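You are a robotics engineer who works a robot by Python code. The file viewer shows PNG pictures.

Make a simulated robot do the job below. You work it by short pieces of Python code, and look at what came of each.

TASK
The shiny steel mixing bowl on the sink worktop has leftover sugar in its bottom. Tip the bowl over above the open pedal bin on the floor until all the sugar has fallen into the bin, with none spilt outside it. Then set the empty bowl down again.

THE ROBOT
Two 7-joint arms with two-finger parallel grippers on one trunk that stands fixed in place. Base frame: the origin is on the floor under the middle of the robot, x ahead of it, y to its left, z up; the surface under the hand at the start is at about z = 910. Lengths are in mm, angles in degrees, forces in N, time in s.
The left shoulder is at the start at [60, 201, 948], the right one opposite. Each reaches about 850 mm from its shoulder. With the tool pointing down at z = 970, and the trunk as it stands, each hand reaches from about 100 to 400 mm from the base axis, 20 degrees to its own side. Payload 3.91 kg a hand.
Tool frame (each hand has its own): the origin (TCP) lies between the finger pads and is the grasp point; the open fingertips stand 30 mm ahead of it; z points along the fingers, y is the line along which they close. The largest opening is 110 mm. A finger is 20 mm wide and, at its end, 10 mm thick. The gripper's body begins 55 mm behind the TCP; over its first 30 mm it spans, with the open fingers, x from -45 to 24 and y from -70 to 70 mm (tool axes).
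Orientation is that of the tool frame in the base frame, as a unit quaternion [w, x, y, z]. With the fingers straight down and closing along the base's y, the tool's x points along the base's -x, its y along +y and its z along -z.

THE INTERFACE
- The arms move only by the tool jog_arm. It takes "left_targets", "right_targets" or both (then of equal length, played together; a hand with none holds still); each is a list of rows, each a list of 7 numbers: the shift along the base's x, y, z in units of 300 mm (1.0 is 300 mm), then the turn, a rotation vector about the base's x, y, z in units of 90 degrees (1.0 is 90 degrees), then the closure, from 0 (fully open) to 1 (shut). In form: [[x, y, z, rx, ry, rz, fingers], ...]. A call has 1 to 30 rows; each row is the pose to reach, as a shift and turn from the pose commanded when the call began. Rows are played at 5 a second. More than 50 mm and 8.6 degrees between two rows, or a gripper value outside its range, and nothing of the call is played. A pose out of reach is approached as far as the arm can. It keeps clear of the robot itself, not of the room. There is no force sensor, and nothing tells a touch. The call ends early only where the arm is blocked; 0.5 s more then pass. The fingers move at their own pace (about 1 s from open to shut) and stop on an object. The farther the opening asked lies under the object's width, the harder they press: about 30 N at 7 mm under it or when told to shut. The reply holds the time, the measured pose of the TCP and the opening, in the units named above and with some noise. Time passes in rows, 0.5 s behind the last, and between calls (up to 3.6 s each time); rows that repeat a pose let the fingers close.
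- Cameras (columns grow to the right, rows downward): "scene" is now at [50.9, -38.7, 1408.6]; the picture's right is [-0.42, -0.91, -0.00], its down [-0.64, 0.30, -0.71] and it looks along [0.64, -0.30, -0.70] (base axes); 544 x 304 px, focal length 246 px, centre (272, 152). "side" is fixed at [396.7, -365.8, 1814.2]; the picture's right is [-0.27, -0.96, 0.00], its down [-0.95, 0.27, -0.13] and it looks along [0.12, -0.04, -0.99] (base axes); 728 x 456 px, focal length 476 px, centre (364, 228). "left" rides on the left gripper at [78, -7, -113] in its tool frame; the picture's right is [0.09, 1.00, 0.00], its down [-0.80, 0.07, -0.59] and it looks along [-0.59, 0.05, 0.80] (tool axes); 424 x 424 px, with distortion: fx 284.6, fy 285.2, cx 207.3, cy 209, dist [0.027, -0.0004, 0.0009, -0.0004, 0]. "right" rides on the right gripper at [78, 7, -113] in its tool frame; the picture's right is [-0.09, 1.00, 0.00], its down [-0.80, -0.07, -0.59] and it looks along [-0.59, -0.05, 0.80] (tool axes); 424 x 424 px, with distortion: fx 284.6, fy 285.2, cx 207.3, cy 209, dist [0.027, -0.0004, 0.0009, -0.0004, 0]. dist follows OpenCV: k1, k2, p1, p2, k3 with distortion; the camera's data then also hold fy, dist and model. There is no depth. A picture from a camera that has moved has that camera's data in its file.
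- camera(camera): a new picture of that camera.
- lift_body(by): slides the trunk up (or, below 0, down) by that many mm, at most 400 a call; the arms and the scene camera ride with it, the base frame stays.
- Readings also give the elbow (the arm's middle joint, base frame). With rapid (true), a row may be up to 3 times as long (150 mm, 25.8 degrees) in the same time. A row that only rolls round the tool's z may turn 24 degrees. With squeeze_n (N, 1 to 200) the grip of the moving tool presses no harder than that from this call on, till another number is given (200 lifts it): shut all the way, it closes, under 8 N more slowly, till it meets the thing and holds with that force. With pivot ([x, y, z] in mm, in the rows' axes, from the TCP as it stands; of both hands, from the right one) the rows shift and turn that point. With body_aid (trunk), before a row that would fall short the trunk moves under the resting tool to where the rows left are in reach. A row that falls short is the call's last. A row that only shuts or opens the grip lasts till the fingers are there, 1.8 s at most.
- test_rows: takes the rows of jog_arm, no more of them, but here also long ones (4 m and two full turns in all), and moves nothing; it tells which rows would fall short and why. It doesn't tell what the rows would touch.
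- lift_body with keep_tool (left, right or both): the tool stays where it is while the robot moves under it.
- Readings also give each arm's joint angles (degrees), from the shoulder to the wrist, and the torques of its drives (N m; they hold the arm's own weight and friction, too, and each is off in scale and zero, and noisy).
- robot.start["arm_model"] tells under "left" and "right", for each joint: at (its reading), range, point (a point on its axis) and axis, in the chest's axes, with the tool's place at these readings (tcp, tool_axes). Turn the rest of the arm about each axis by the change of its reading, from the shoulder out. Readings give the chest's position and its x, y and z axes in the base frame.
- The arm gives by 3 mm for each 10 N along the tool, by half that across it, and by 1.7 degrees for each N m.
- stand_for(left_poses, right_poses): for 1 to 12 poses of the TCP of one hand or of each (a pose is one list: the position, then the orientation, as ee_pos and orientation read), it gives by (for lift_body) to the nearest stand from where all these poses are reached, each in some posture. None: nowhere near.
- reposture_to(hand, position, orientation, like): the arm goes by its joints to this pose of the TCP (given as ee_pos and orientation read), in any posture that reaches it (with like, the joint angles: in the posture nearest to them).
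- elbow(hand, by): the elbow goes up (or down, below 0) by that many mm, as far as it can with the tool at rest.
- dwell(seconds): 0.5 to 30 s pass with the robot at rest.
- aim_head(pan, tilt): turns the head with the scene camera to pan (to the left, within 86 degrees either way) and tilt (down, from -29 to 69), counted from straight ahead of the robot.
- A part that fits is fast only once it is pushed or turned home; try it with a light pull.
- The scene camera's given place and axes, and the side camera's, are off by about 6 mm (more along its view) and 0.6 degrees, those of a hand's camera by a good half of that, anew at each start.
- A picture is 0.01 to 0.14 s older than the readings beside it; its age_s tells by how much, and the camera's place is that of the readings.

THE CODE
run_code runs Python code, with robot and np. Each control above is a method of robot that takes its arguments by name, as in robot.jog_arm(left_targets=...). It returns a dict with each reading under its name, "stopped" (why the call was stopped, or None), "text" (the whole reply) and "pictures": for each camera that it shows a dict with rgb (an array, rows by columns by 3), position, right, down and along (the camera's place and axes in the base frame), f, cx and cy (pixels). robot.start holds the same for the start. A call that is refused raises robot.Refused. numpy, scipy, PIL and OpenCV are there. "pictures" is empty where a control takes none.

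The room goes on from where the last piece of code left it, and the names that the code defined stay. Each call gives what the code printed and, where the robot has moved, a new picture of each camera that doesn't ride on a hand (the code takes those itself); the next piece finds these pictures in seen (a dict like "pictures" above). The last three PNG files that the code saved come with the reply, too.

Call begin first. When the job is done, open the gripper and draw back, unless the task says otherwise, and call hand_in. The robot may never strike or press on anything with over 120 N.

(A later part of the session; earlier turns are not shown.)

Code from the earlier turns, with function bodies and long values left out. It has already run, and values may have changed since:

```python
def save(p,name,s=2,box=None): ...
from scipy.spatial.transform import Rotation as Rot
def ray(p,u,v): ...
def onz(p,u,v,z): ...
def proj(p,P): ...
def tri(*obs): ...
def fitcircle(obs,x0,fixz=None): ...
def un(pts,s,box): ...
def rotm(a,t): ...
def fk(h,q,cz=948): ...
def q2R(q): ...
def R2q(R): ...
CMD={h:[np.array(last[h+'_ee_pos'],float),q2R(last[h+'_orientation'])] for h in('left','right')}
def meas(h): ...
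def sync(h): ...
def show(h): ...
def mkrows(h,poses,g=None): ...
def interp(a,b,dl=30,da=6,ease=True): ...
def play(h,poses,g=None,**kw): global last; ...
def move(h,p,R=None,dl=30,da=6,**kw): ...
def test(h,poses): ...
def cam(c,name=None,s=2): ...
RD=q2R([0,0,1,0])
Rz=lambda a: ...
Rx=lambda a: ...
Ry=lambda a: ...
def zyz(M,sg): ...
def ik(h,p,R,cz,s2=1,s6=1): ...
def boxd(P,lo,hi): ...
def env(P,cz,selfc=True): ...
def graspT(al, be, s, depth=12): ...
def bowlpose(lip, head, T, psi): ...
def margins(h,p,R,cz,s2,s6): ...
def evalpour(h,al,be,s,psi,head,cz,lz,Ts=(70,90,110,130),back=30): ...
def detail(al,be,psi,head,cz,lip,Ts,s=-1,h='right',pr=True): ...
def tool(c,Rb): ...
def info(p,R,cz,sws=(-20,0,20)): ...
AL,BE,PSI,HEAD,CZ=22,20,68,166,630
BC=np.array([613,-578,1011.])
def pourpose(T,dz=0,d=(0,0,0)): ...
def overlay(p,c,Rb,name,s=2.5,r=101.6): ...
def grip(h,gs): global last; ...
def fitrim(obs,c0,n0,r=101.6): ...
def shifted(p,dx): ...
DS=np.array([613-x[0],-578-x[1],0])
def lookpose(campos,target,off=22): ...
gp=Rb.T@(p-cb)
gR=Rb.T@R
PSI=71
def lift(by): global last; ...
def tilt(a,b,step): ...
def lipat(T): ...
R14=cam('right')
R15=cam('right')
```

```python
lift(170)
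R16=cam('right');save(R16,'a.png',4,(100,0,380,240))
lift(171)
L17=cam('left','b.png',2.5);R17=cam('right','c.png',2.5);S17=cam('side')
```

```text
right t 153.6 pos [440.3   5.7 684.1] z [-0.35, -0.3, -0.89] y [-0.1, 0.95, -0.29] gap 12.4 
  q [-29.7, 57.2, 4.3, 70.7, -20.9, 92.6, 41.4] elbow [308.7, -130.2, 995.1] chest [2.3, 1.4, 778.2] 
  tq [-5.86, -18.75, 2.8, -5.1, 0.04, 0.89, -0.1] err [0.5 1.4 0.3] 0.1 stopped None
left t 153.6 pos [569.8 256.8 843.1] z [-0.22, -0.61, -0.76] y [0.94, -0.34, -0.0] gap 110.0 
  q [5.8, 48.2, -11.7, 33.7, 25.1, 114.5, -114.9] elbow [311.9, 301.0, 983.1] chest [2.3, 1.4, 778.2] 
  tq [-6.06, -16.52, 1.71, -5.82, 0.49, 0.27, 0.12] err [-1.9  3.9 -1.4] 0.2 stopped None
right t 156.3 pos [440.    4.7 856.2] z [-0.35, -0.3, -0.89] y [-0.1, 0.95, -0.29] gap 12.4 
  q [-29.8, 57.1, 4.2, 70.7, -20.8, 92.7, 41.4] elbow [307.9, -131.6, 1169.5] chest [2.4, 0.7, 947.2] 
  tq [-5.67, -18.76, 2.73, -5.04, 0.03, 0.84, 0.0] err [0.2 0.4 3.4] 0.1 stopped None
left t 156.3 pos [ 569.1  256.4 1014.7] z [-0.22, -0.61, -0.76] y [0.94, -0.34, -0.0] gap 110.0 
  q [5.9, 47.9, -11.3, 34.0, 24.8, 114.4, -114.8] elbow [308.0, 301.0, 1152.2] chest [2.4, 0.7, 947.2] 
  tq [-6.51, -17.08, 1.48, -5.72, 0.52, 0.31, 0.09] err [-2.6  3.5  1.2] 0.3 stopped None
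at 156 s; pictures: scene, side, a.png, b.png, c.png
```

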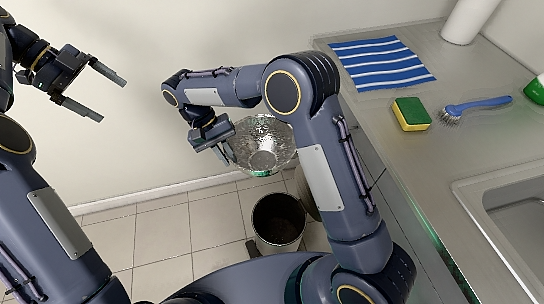

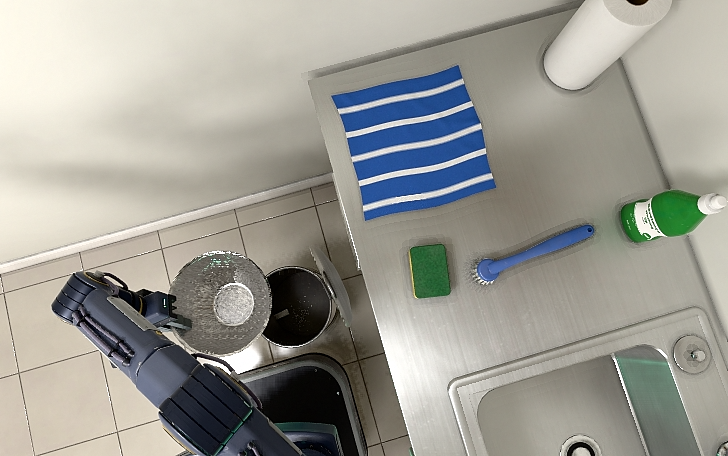

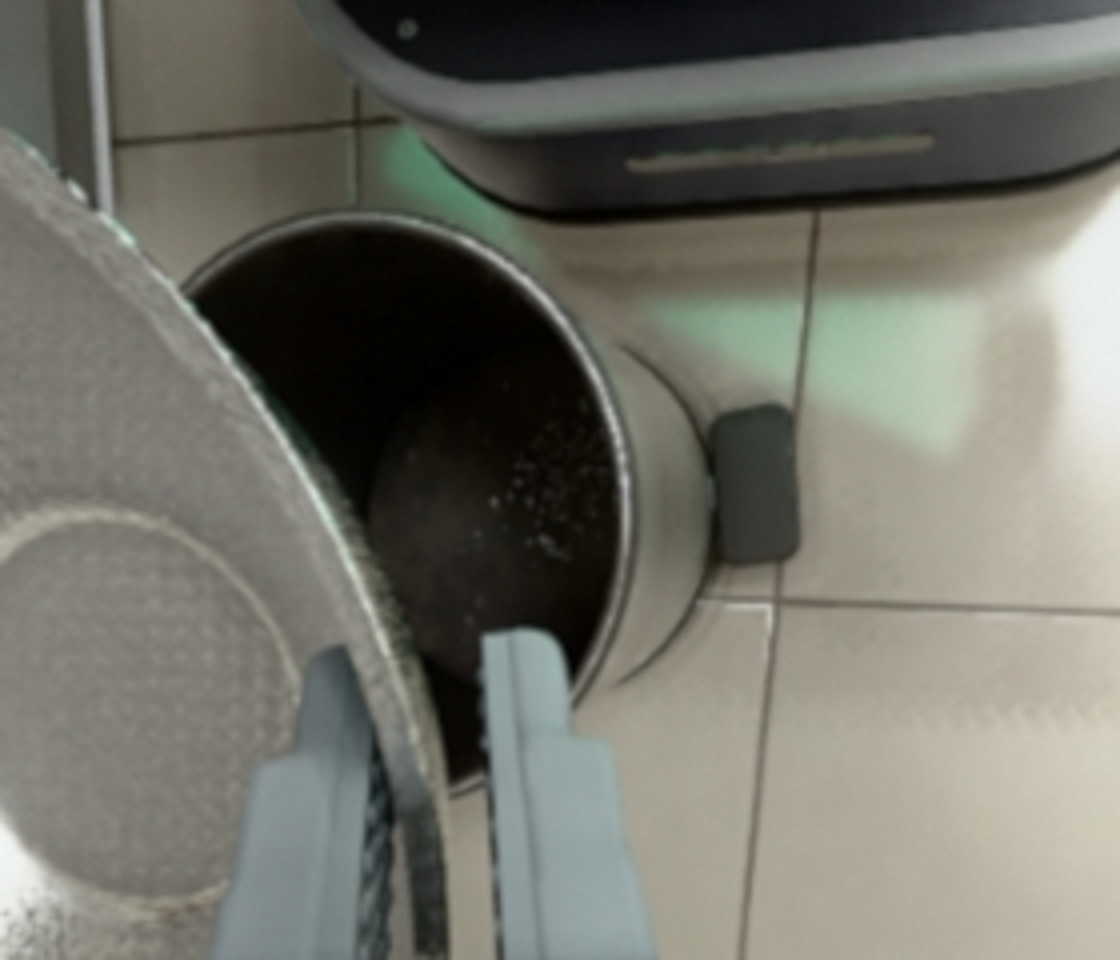

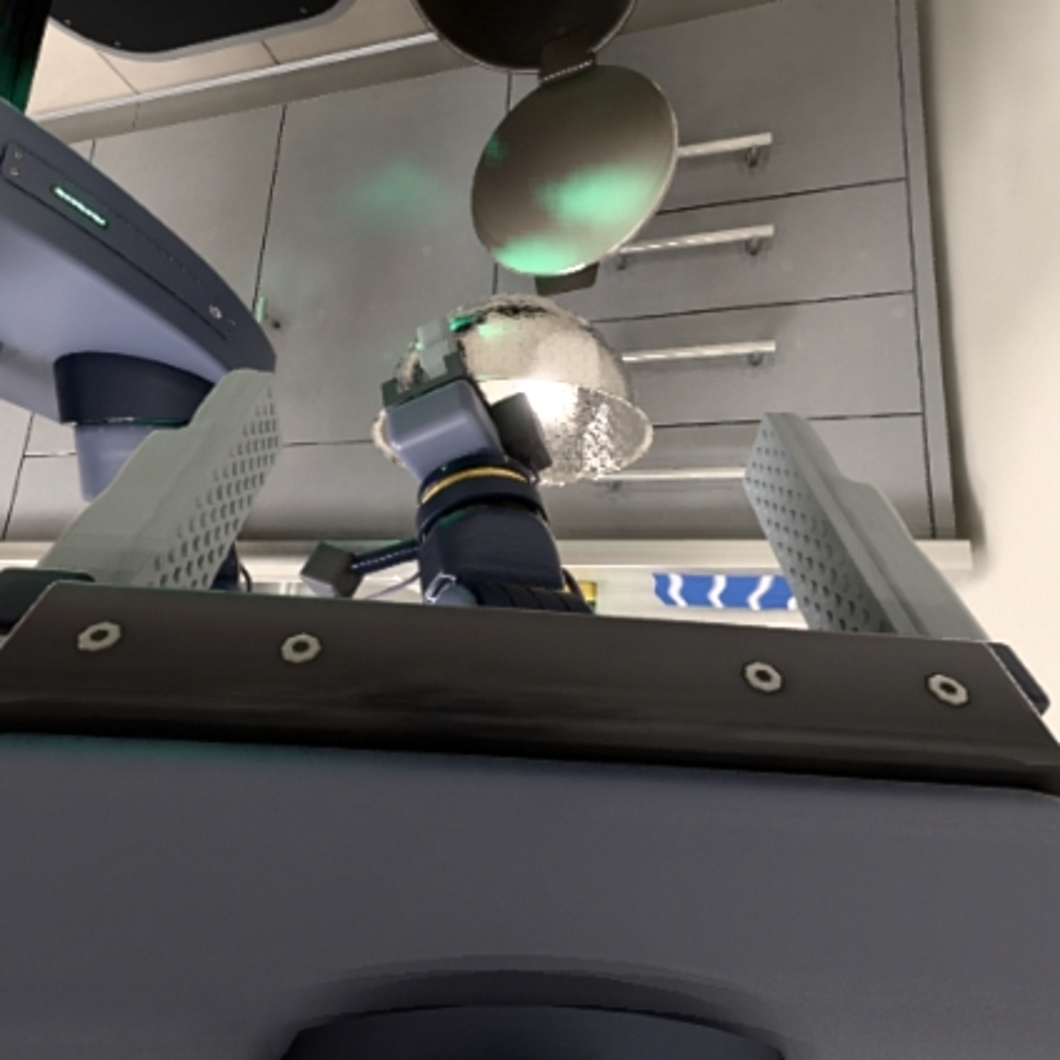

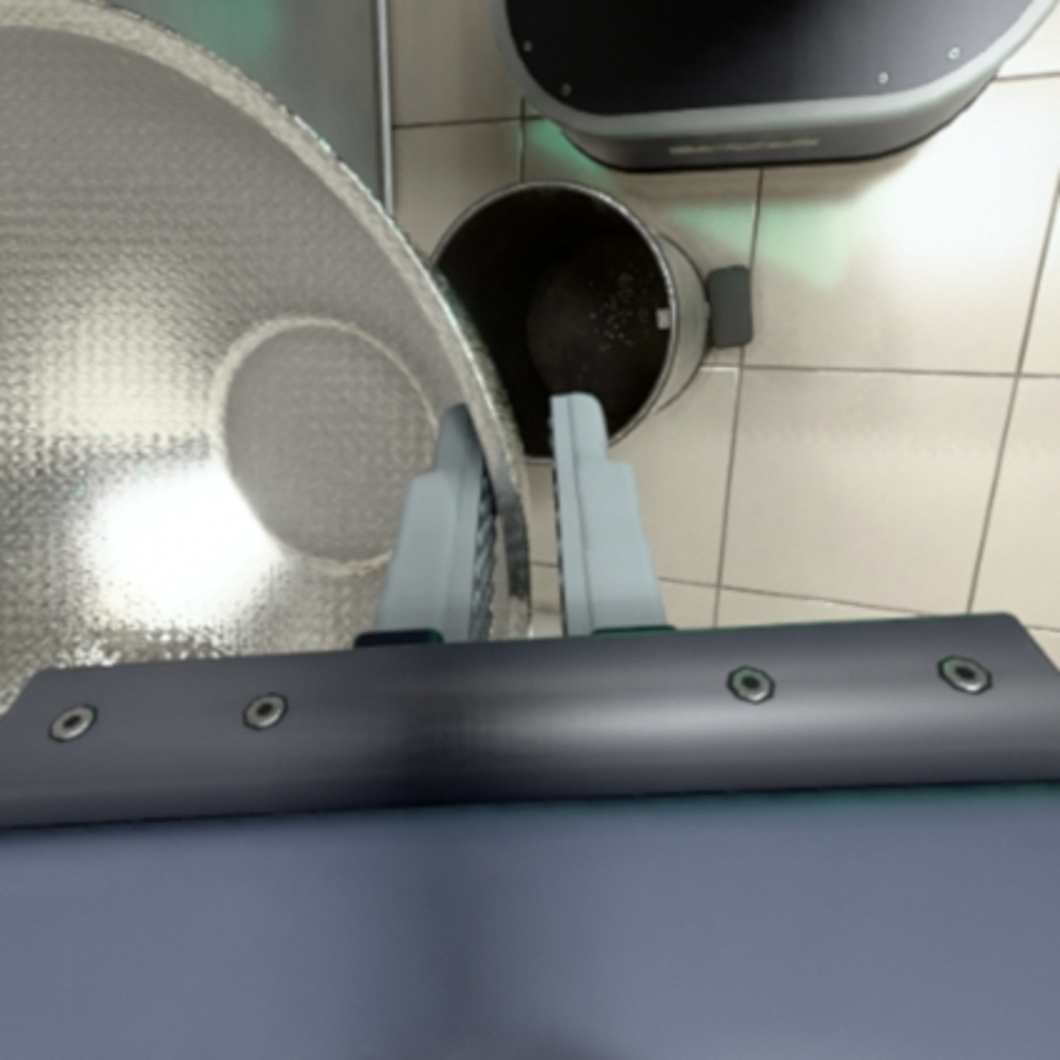

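```python
l17=un([(372,432),(380,412),(392,460),(490,378),(540,378),(600,390),(640,409),(654,432),(643,455),(600,478),(555,485)],2.5,(0,0))
r17=un([(130,3),(200,42),(270,95),(340,165),(410,248),(467,338),(505,440),(526,540),(529,625)],2.5,(0,0))
cb,nb,f=fitrim([(R17,r17),(L17,l17)],[457,-90,868],[0,0.01,1],102.3);print(cb,nb.round(3).tolist(),f)
Rb=Rot.align_vectors([nb],[[0,0,1]])[0].as_matrix()@Rz(HEAD-PSI)
p,R=meas('right');gp1,gR1=gp,gR;gp=Rb.T@(p-cb);gR=Rb.T@R;print(gp1,gp)
CMD['right'][0]=CMD['right'][0]+[0,0,1.5]
for c,A in [([450,-140,1000],105),([490,-270,1085],115),([560,-470,1085],126),(BC+[0,0,45],130)]:
    ps=interp(CMD['right'],tool(c,Rz(A)),18,3);t=test('right',ps[:30])
    if 'every' not in t: print(t);break
    if not play('right',ps): break
    show('right')
last=robot.aim_head(pan=-35,tilt=35)
R18=cam('right');overlay(R18,BC+[0,0,45],np.eye(3),'a.png')
```

```text
[455.6 -89.4 872.9] [0.067, 0.04, 0.997] [ 0.9  0.3 -0.5 -1.4 -0.   1.6  0.5 -0.1 -0.8 -0.7 -0.4 -0.4 -0.4 -0.
 -0.   0.6  0.8  0.4  0.4 -0.5]
[ 97.6   8.8 -14.1] [ 95.6   6.3 -14. ]
right t 159.0 pos [421.1 -48.8 987.7] z [-0.25, -0.31, -0.92] y [-0.25, 0.94, -0.25] gap 12.4 
  q [-30.9, 38.1, 6.0, 75.6, -24.1, 102.2, 29.7] elbow [240.0, -192.8, 1235.1] chest [2.2, 0.5, 947.3] 
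  tq [-4.68, -14.82, 2.91, -6.06, -0.11, 0.74, -0.08] err [1.9 0.4 1.7] 0.4 stopped None
right t 161.7 pos [ 443.4 -186.1 1073. ] z [-0.19, -0.35, -0.92] y [-0.4, 0.88, -0.25] gap 12.4 
  q [-21.6, 26.4, 4.1, 70.4, -34.1, 110.7, 1.2] elbow [198.8, -254.6, 1252.2] chest [3.5, 0.6, 947.2] 
  tq [-4.49, -13.46, 2.06, -5.76, -0.42, 0.38, 0.01] err [-0.5 -0.1  2. ] 0.4 stopped None
right t 166.0 pos [ 499.  -396.5 1071.2] z [-0.11, -0.38, -0.92] y [-0.56, 0.79, -0.25] gap 12.4 
  q [-0.6, 26.3, -1.6, 57.9, -42.1, 100.3, -39.0] elbow [210.1, -307.4, 1232.1] chest [3.6, 0.2, 947.2] 
  tq [-4.93, -14.23, 2.45, -6.16, -0.61, 0.04, -0.04] err [ 0.3 -0.2  0.2] 0.2 stopped None
right t 168.3 pos [ 546.3 -507.7 1043.1] z [-0.09, -0.39, -0.92] y [-0.62, 0.74, -0.26] gap 12.4 
  q [11.9, 39.3, -3.1, 35.2, -41.2, 96.9, -59.1] elbow [267.8, -333.9, 1181.9] chest [2.2, 0.5, 947.0] 
  tq [-5.69, -19.45, 1.36, -6.15, -0.65, -0.27, -0.03] err [-0.4  1.1  1.1] 0.4 stopped None
at 170 s; pictures: scene, side, a.png
```

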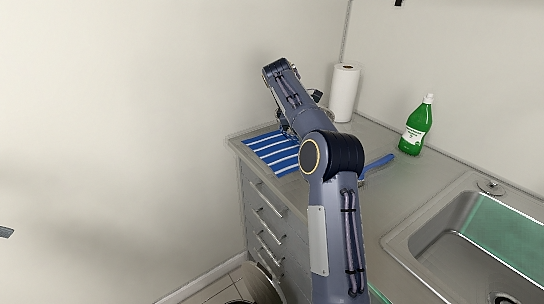

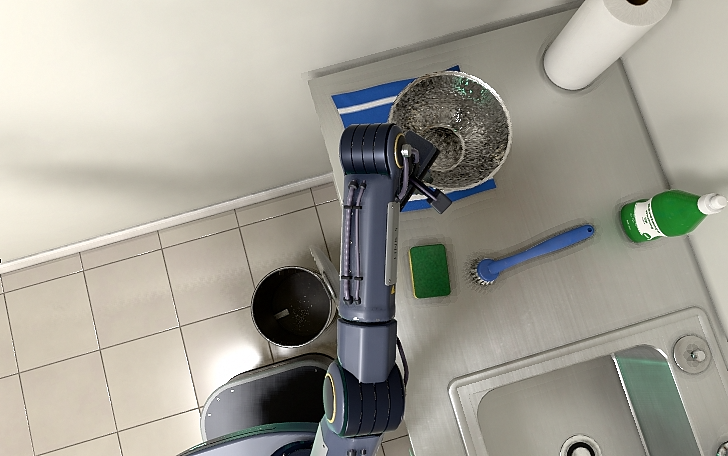

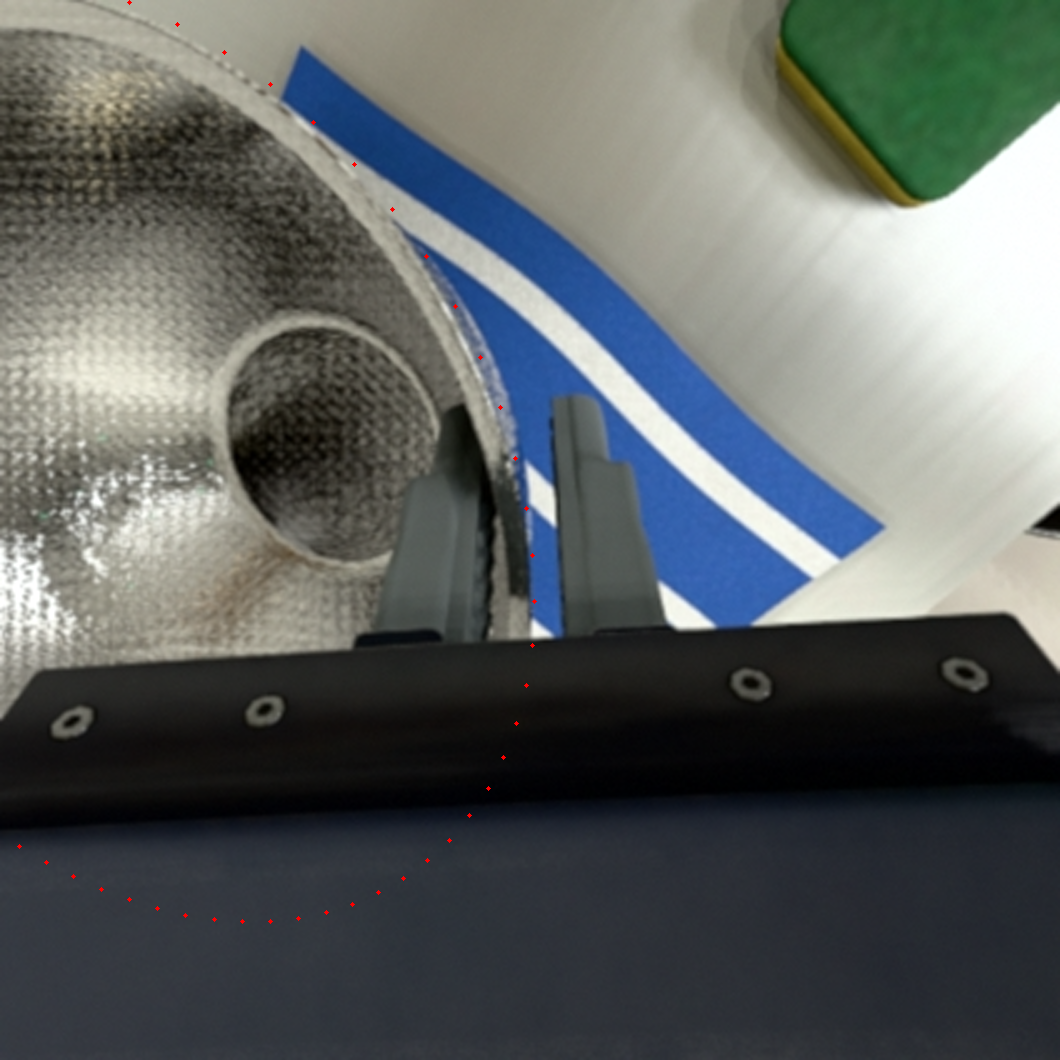

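```python
move('right',*tool(BC+[0,0,8],Rz(130)),dl=6)
S19=cam('side');save(S19,'a.png',7,(370,65,520,215));R19=cam('right','b.png',2.5)
for z,r in((1019,102),(921,38)):
    print(proj(shifted(S19,DS),[[613,-578,z]])*7-np.array([370,65])*7)
```

```text
right t 171.8 pos [ 547.2 -508.6 1005.8] z [-0.09, -0.39, -0.92] y [-0.62, 0.74, -0.26] gap 12.4 
  q [13.0, 38.2, -3.2, 43.4, -40.7, 90.6, -55.3] elbow [262.9, -335.9, 1181.4] chest [2.1, 0.5, 947.0] 
  tq [-5.46, -18.99, 1.88, -6.28, -0.61, -0.23, -0.06] err [0.5 0.2 0.8] 0.3 stopped None
[[535.4 498.9]]
[[474.3 612.1]]
at 172 s; pictures: scene, side, a.png, b.png
```

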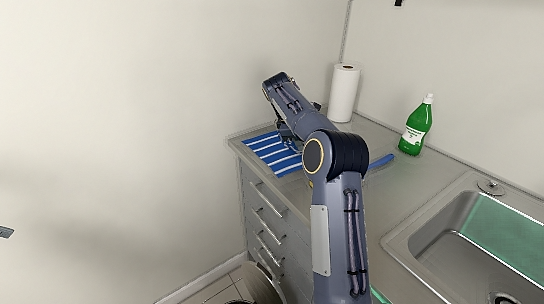

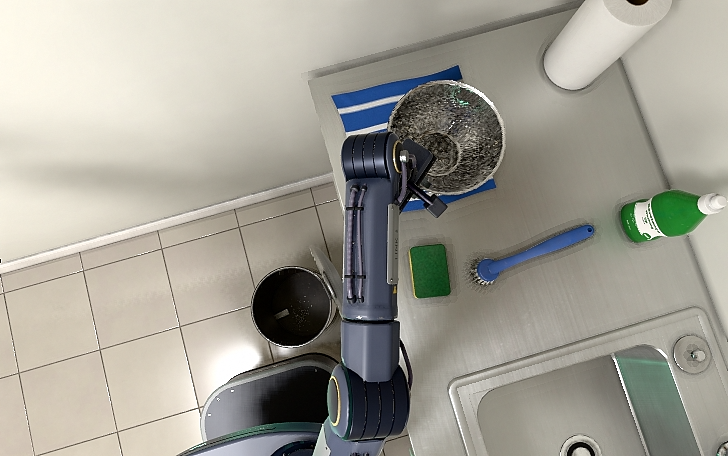

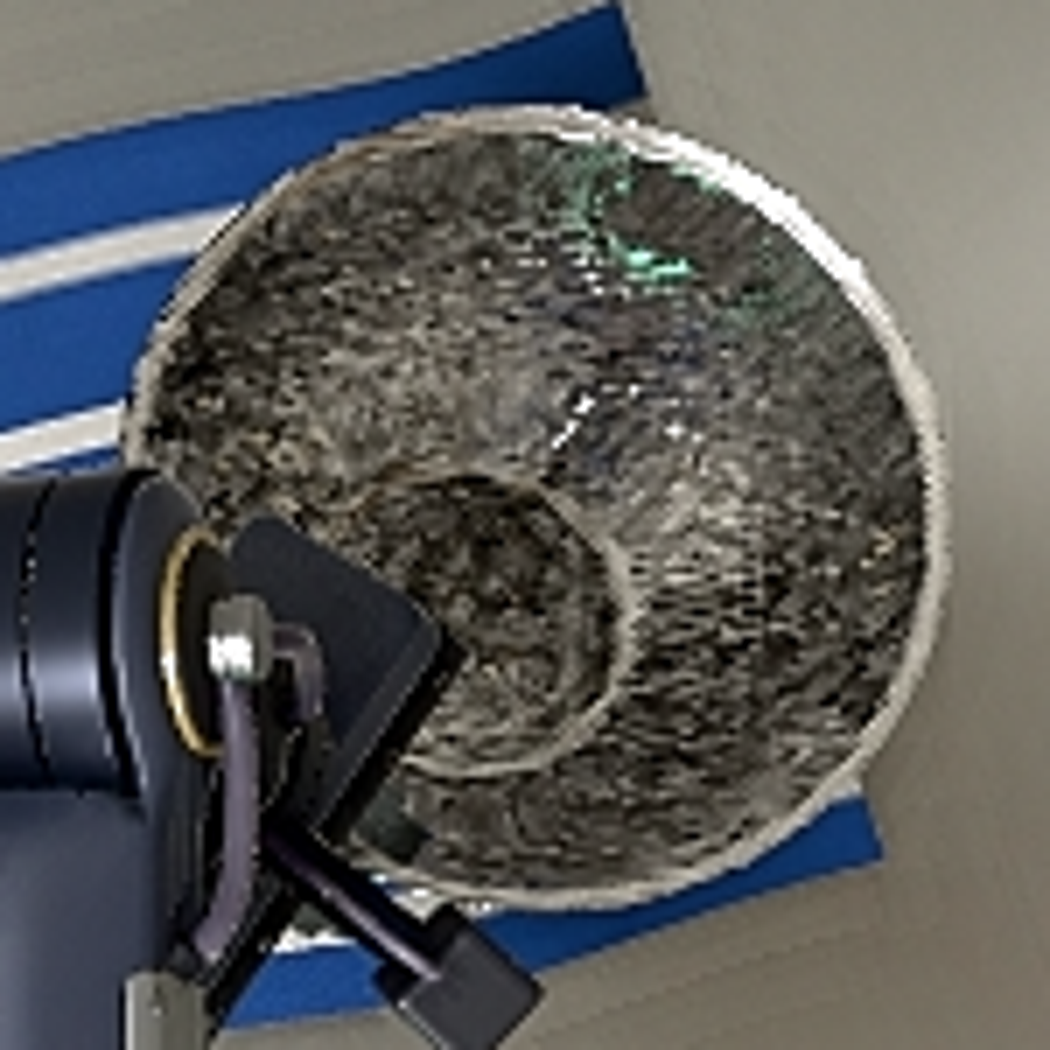

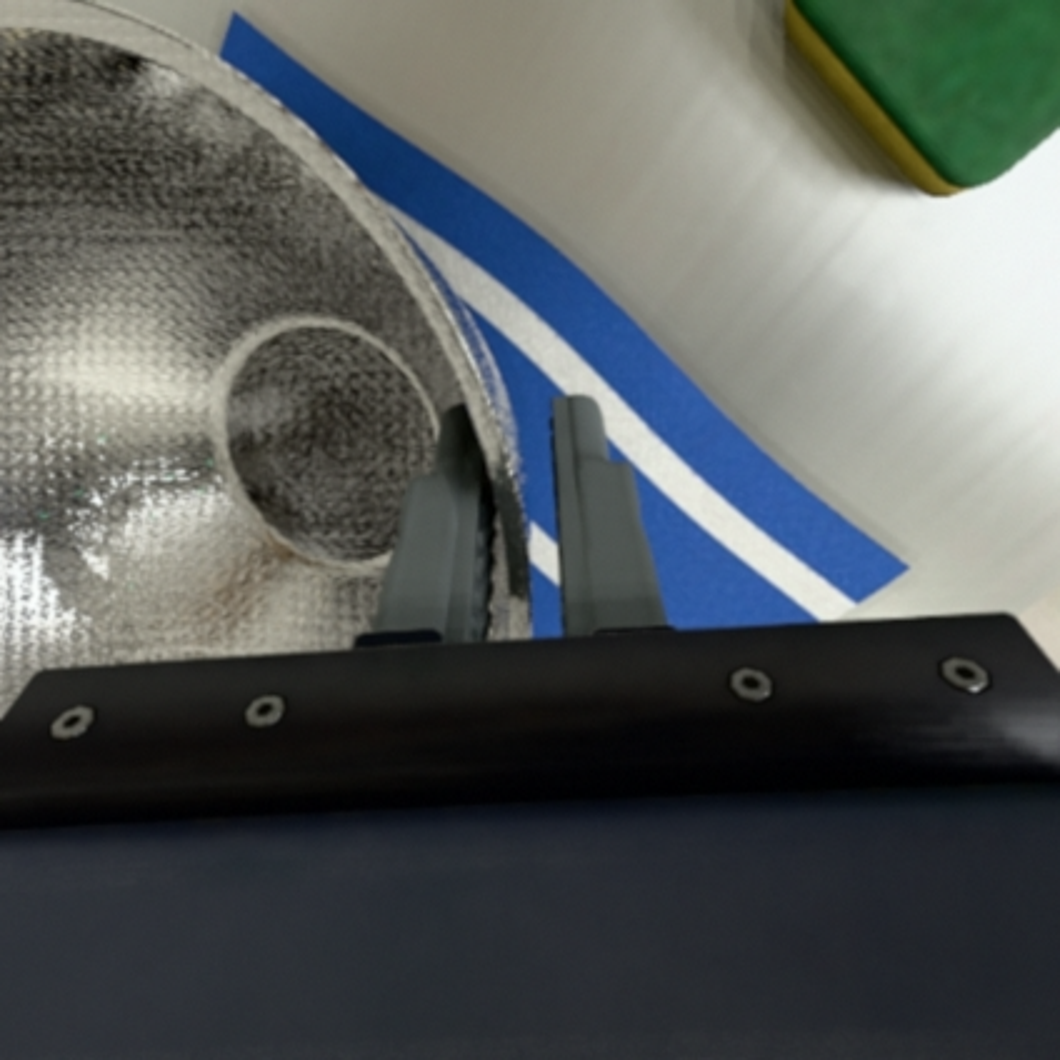

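```python
for dz in(5,2.5,0,-1.5):
    play('right',[tool(BC+[0,0,dz],Rz(130))]*3)
    tq=np.mean([robot.dwell(seconds=0.5)['right_joint torques'] for _ in range(2)],0)
    print(dz,meas('right')[0],tq.round(2).tolist())
    if tq[4]>-0.45: break
R20=cam('right','b.png',2.5)
```

```text
5 [ 546.9 -508.2 1003. ] [-5.57, -18.99, 1.92, -6.72, -0.63, -0.18, -0.04]
2.5 [ 547.9 -508.7 1001. ] [-5.57, -18.77, 1.82, -6.74, -0.64, -0.12, -0.02]
0 [ 547.  -508.4  998.4] [-5.26, -18.05, 1.78, -6.14, -0.42, -0.06, -0.06]
at 177 s; pictures: scene, side, b.png
```

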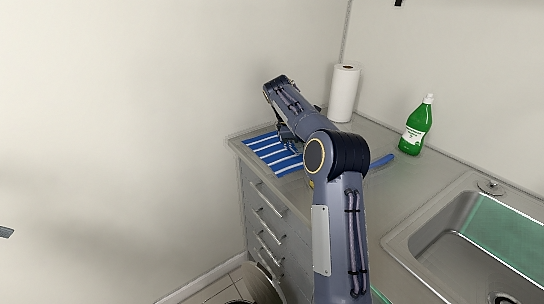

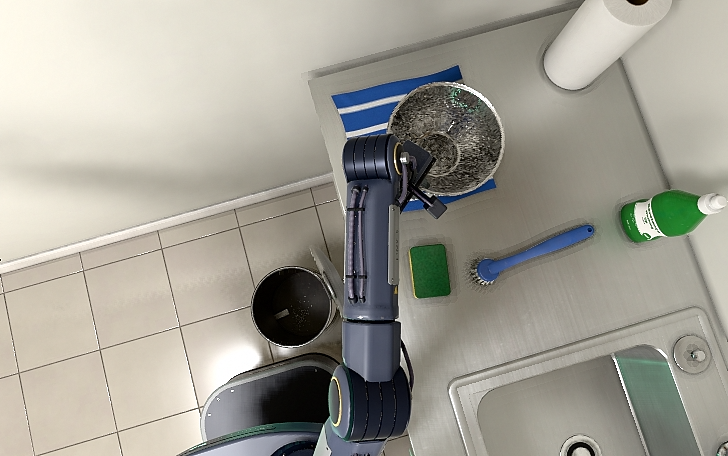

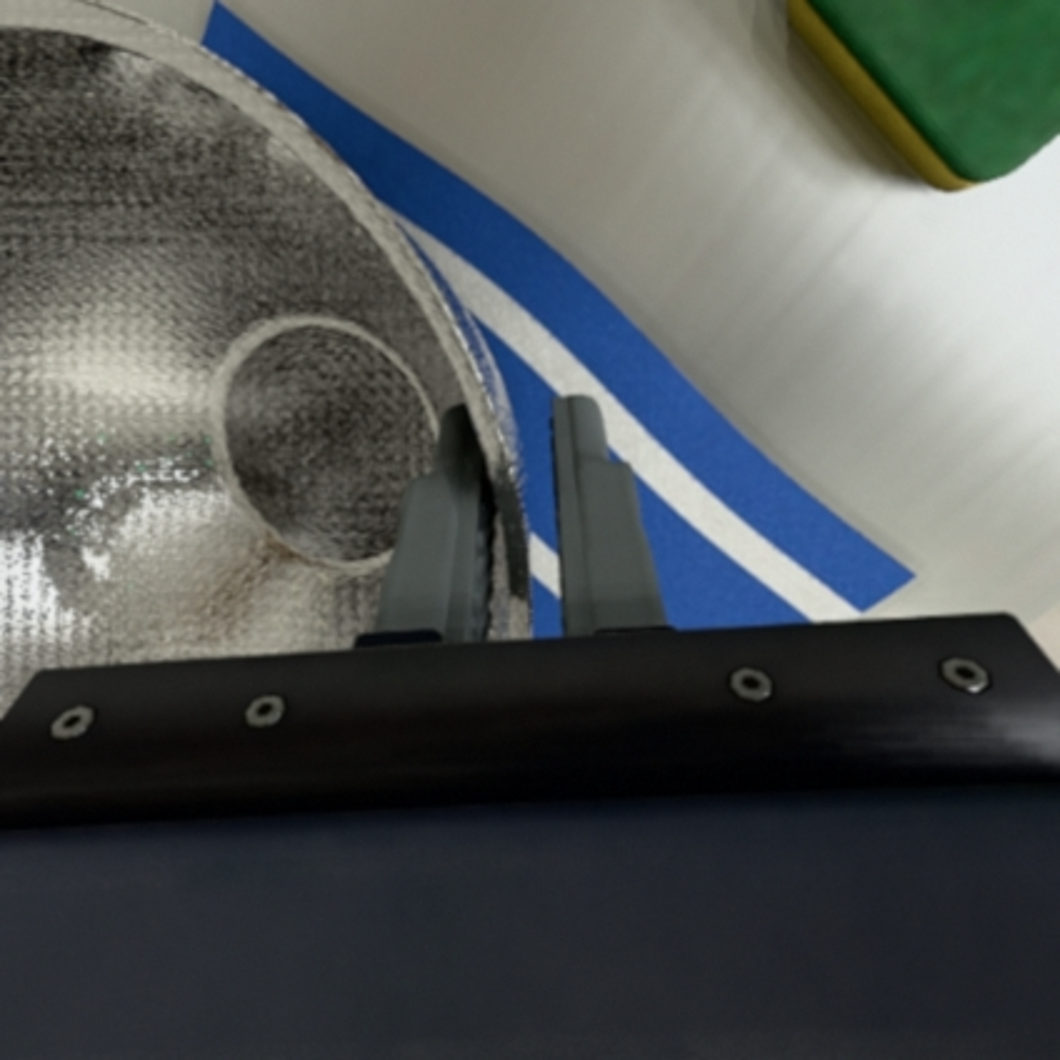

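```python
grip('right',[.93,.89,.86,.82,.77,.72,.66,.6,.6,.6])
R21=cam('right');overlay(R21,BC,np.eye(3),'a.png')
```

```text
right t 179.5 pos [ 547.3 -508.5  998. ] z [-0.09, -0.38, -0.92] y [-0.62, 0.74, -0.25] gap 44.4 
  q [13.4, 38.4, -3.1, 44.4, -40.3, 89.7, -54.8] elbow [263.3, -338.0, 1177.6] chest [2.0, 0.6, 947.0] 
  tq [-5.41, -18.12, 1.8, -6.17, -0.4, -0.01, -0.06] err [0.6 0.3 1. ] 0.2 stopped None
at 180 s; pictures: scene, side, a.png
```

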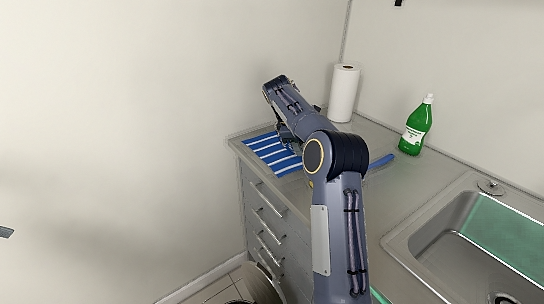

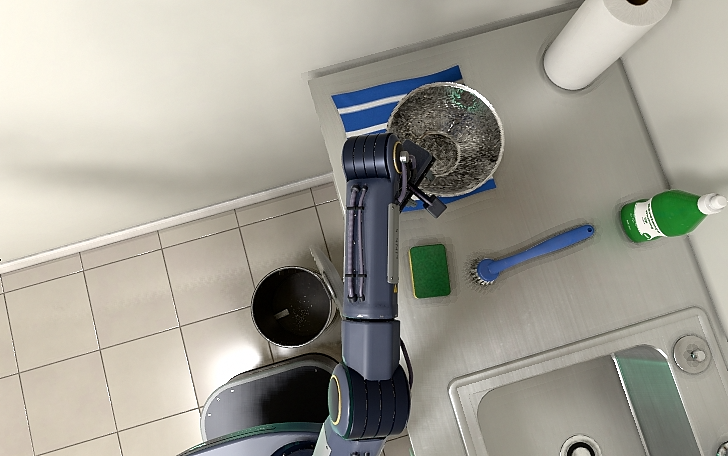

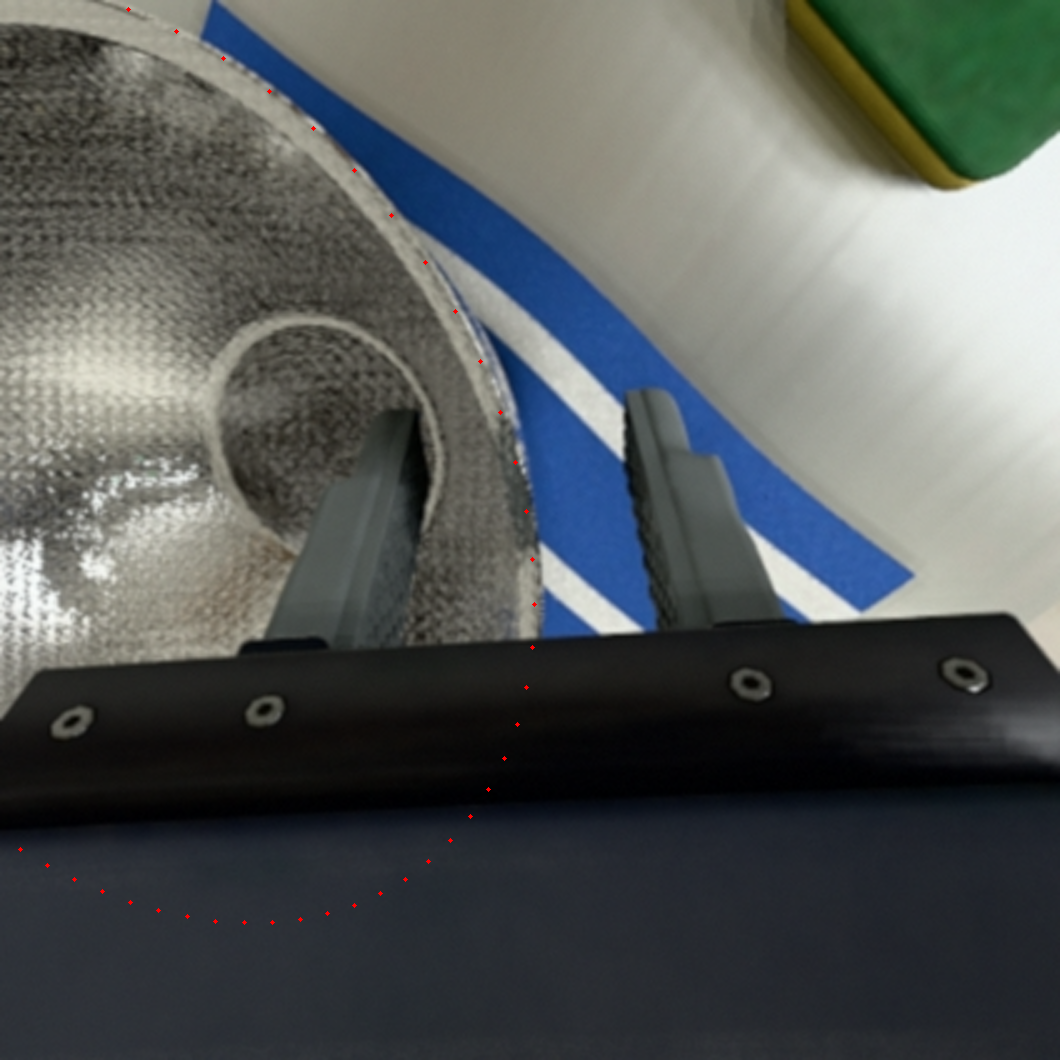

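```python
p,R=CMD['right']
move('right',p-85*R[:,2],R,dl=12)
move('right',CMD['right'][0]+[10,-22,20],R,dl=12)
R22=cam('right','a.png',2.5)
grip('right',[.4,.2,0,0,0])
ps=interp(CMD['right'],([370,-500,1130],Rz(-10)@Ry(-15)@RD),25,5);t=test('right',ps);print(t)
if 'every' in t: play('right',ps);show('right')
last=robot.aim_head(pan=-20,tilt=46)
S23=cam('side');save(S23,'b.png',3.5,(220,50,540,380))
```

```text
right t 181.9 pos [ 554.7 -476.4 1077.3] z [-0.09, -0.38, -0.92] y [-0.62, 0.74, -0.25] gap 44.4 
  q [7.3, 41.7, -3.9, 26.6, -41.8, 104.4, -60.2] elbow [283.9, -312.4, 1174.8] chest [2.1, 0.7, 947.0] 
  tq [-5.61, -17.85, 1.13, -5.9, -0.43, 0.04, -0.13] err [ 0.7 -0.3  2.2] 0.2 stopped None
right t 183.2 pos [ 563.3 -492.1 1091.1] z [-0.09, -0.39, -0.92] y [-0.62, 0.74, -0.25] gap 44.4 
  q [9.2, 53.0, -5.1, 1.2, -43.0, 113.9, -71.1] elbow [328.6, -310.4, 1123.9] chest [2.2, 0.6, 947.0] 
  tq [-5.62, -19.2, -0.03, -5.22, -0.27, -0.11, -0.04] err [-0.7  6.  -4. ] 0.1 stopped None
right t 185.3 pos [ 563.1 -491.9 1091.1] z [-0.09, -0.39, -0.92] y [-0.62, 0.74, -0.25] gap 110.2 
  q [9.2, 53.0, -5.2, 1.2, -43.1, 114.0, -71.2] elbow [328.5, -313.8, 1124.7] chest [2.1, 0.6, 947.0] 
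  tq [-6.0, -19.74, 0.46, -5.42, -0.37, -0.12, -0.15] err [-0.9  6.2 -4. ] 0.2 stopped None
every row is in reach
right t 188.6 pos [ 367.9 -494.8 1125.8] z [0.25, -0.04, -0.97] y [0.18, 0.98, 0.0] gap 110.2 
  q [24.5, -0.5, -3.7, 69.3, -12.1, 87.1, -22.8] elbow [57.7, -315.0, 1267.2] chest [2.8, -0.3, 948.1] 
  tq [-1.77, -9.42, 2.82, -6.51, 0.21, -0.11, -0.08] err [-2.1  5.2 -4.2] 0.3 stopped None
at 190 s; pictures: scene, side, a.png, b.png
```

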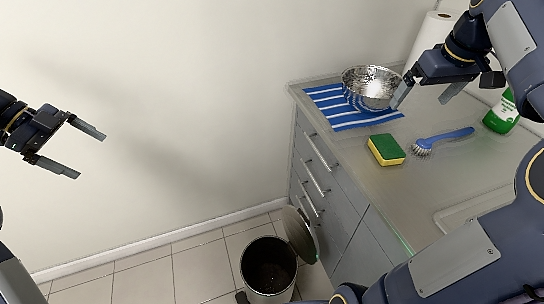

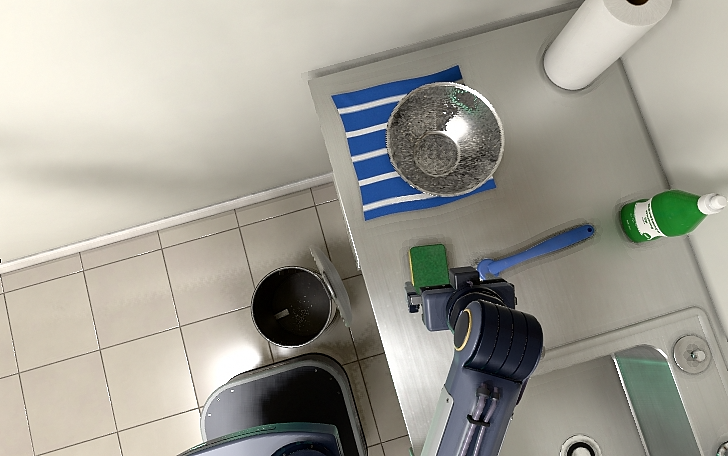

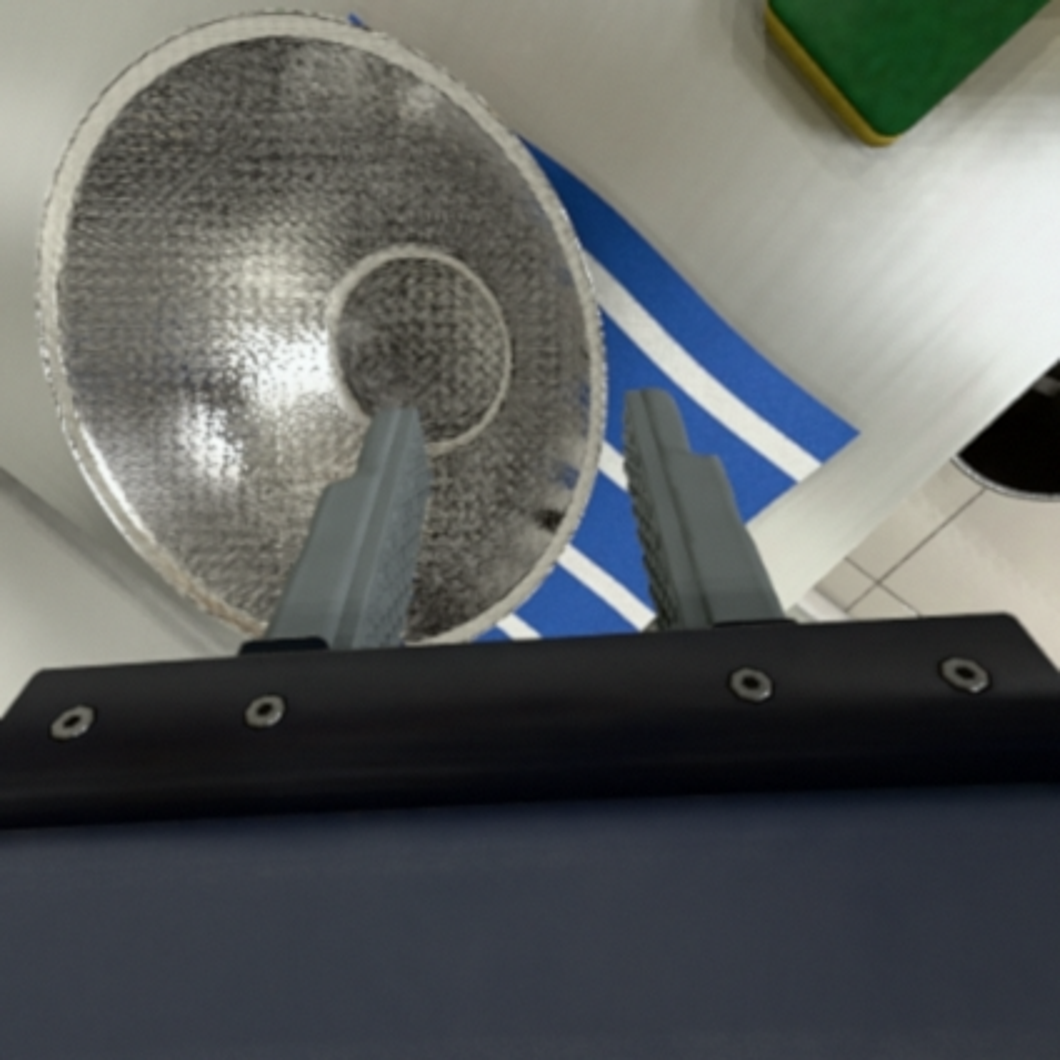

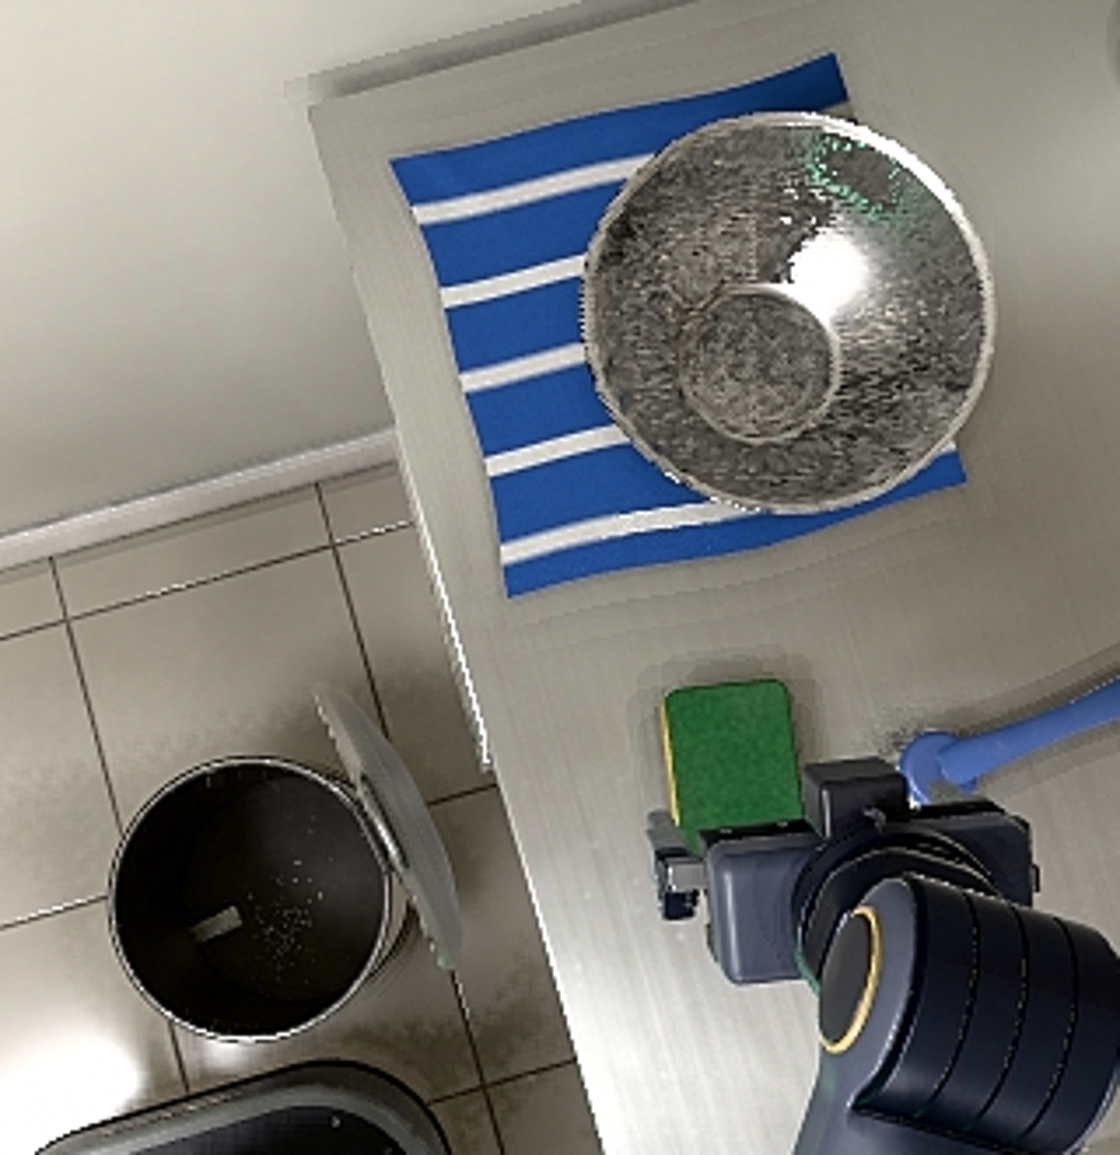

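Request:
hand_in()

```text
Handed in.
```

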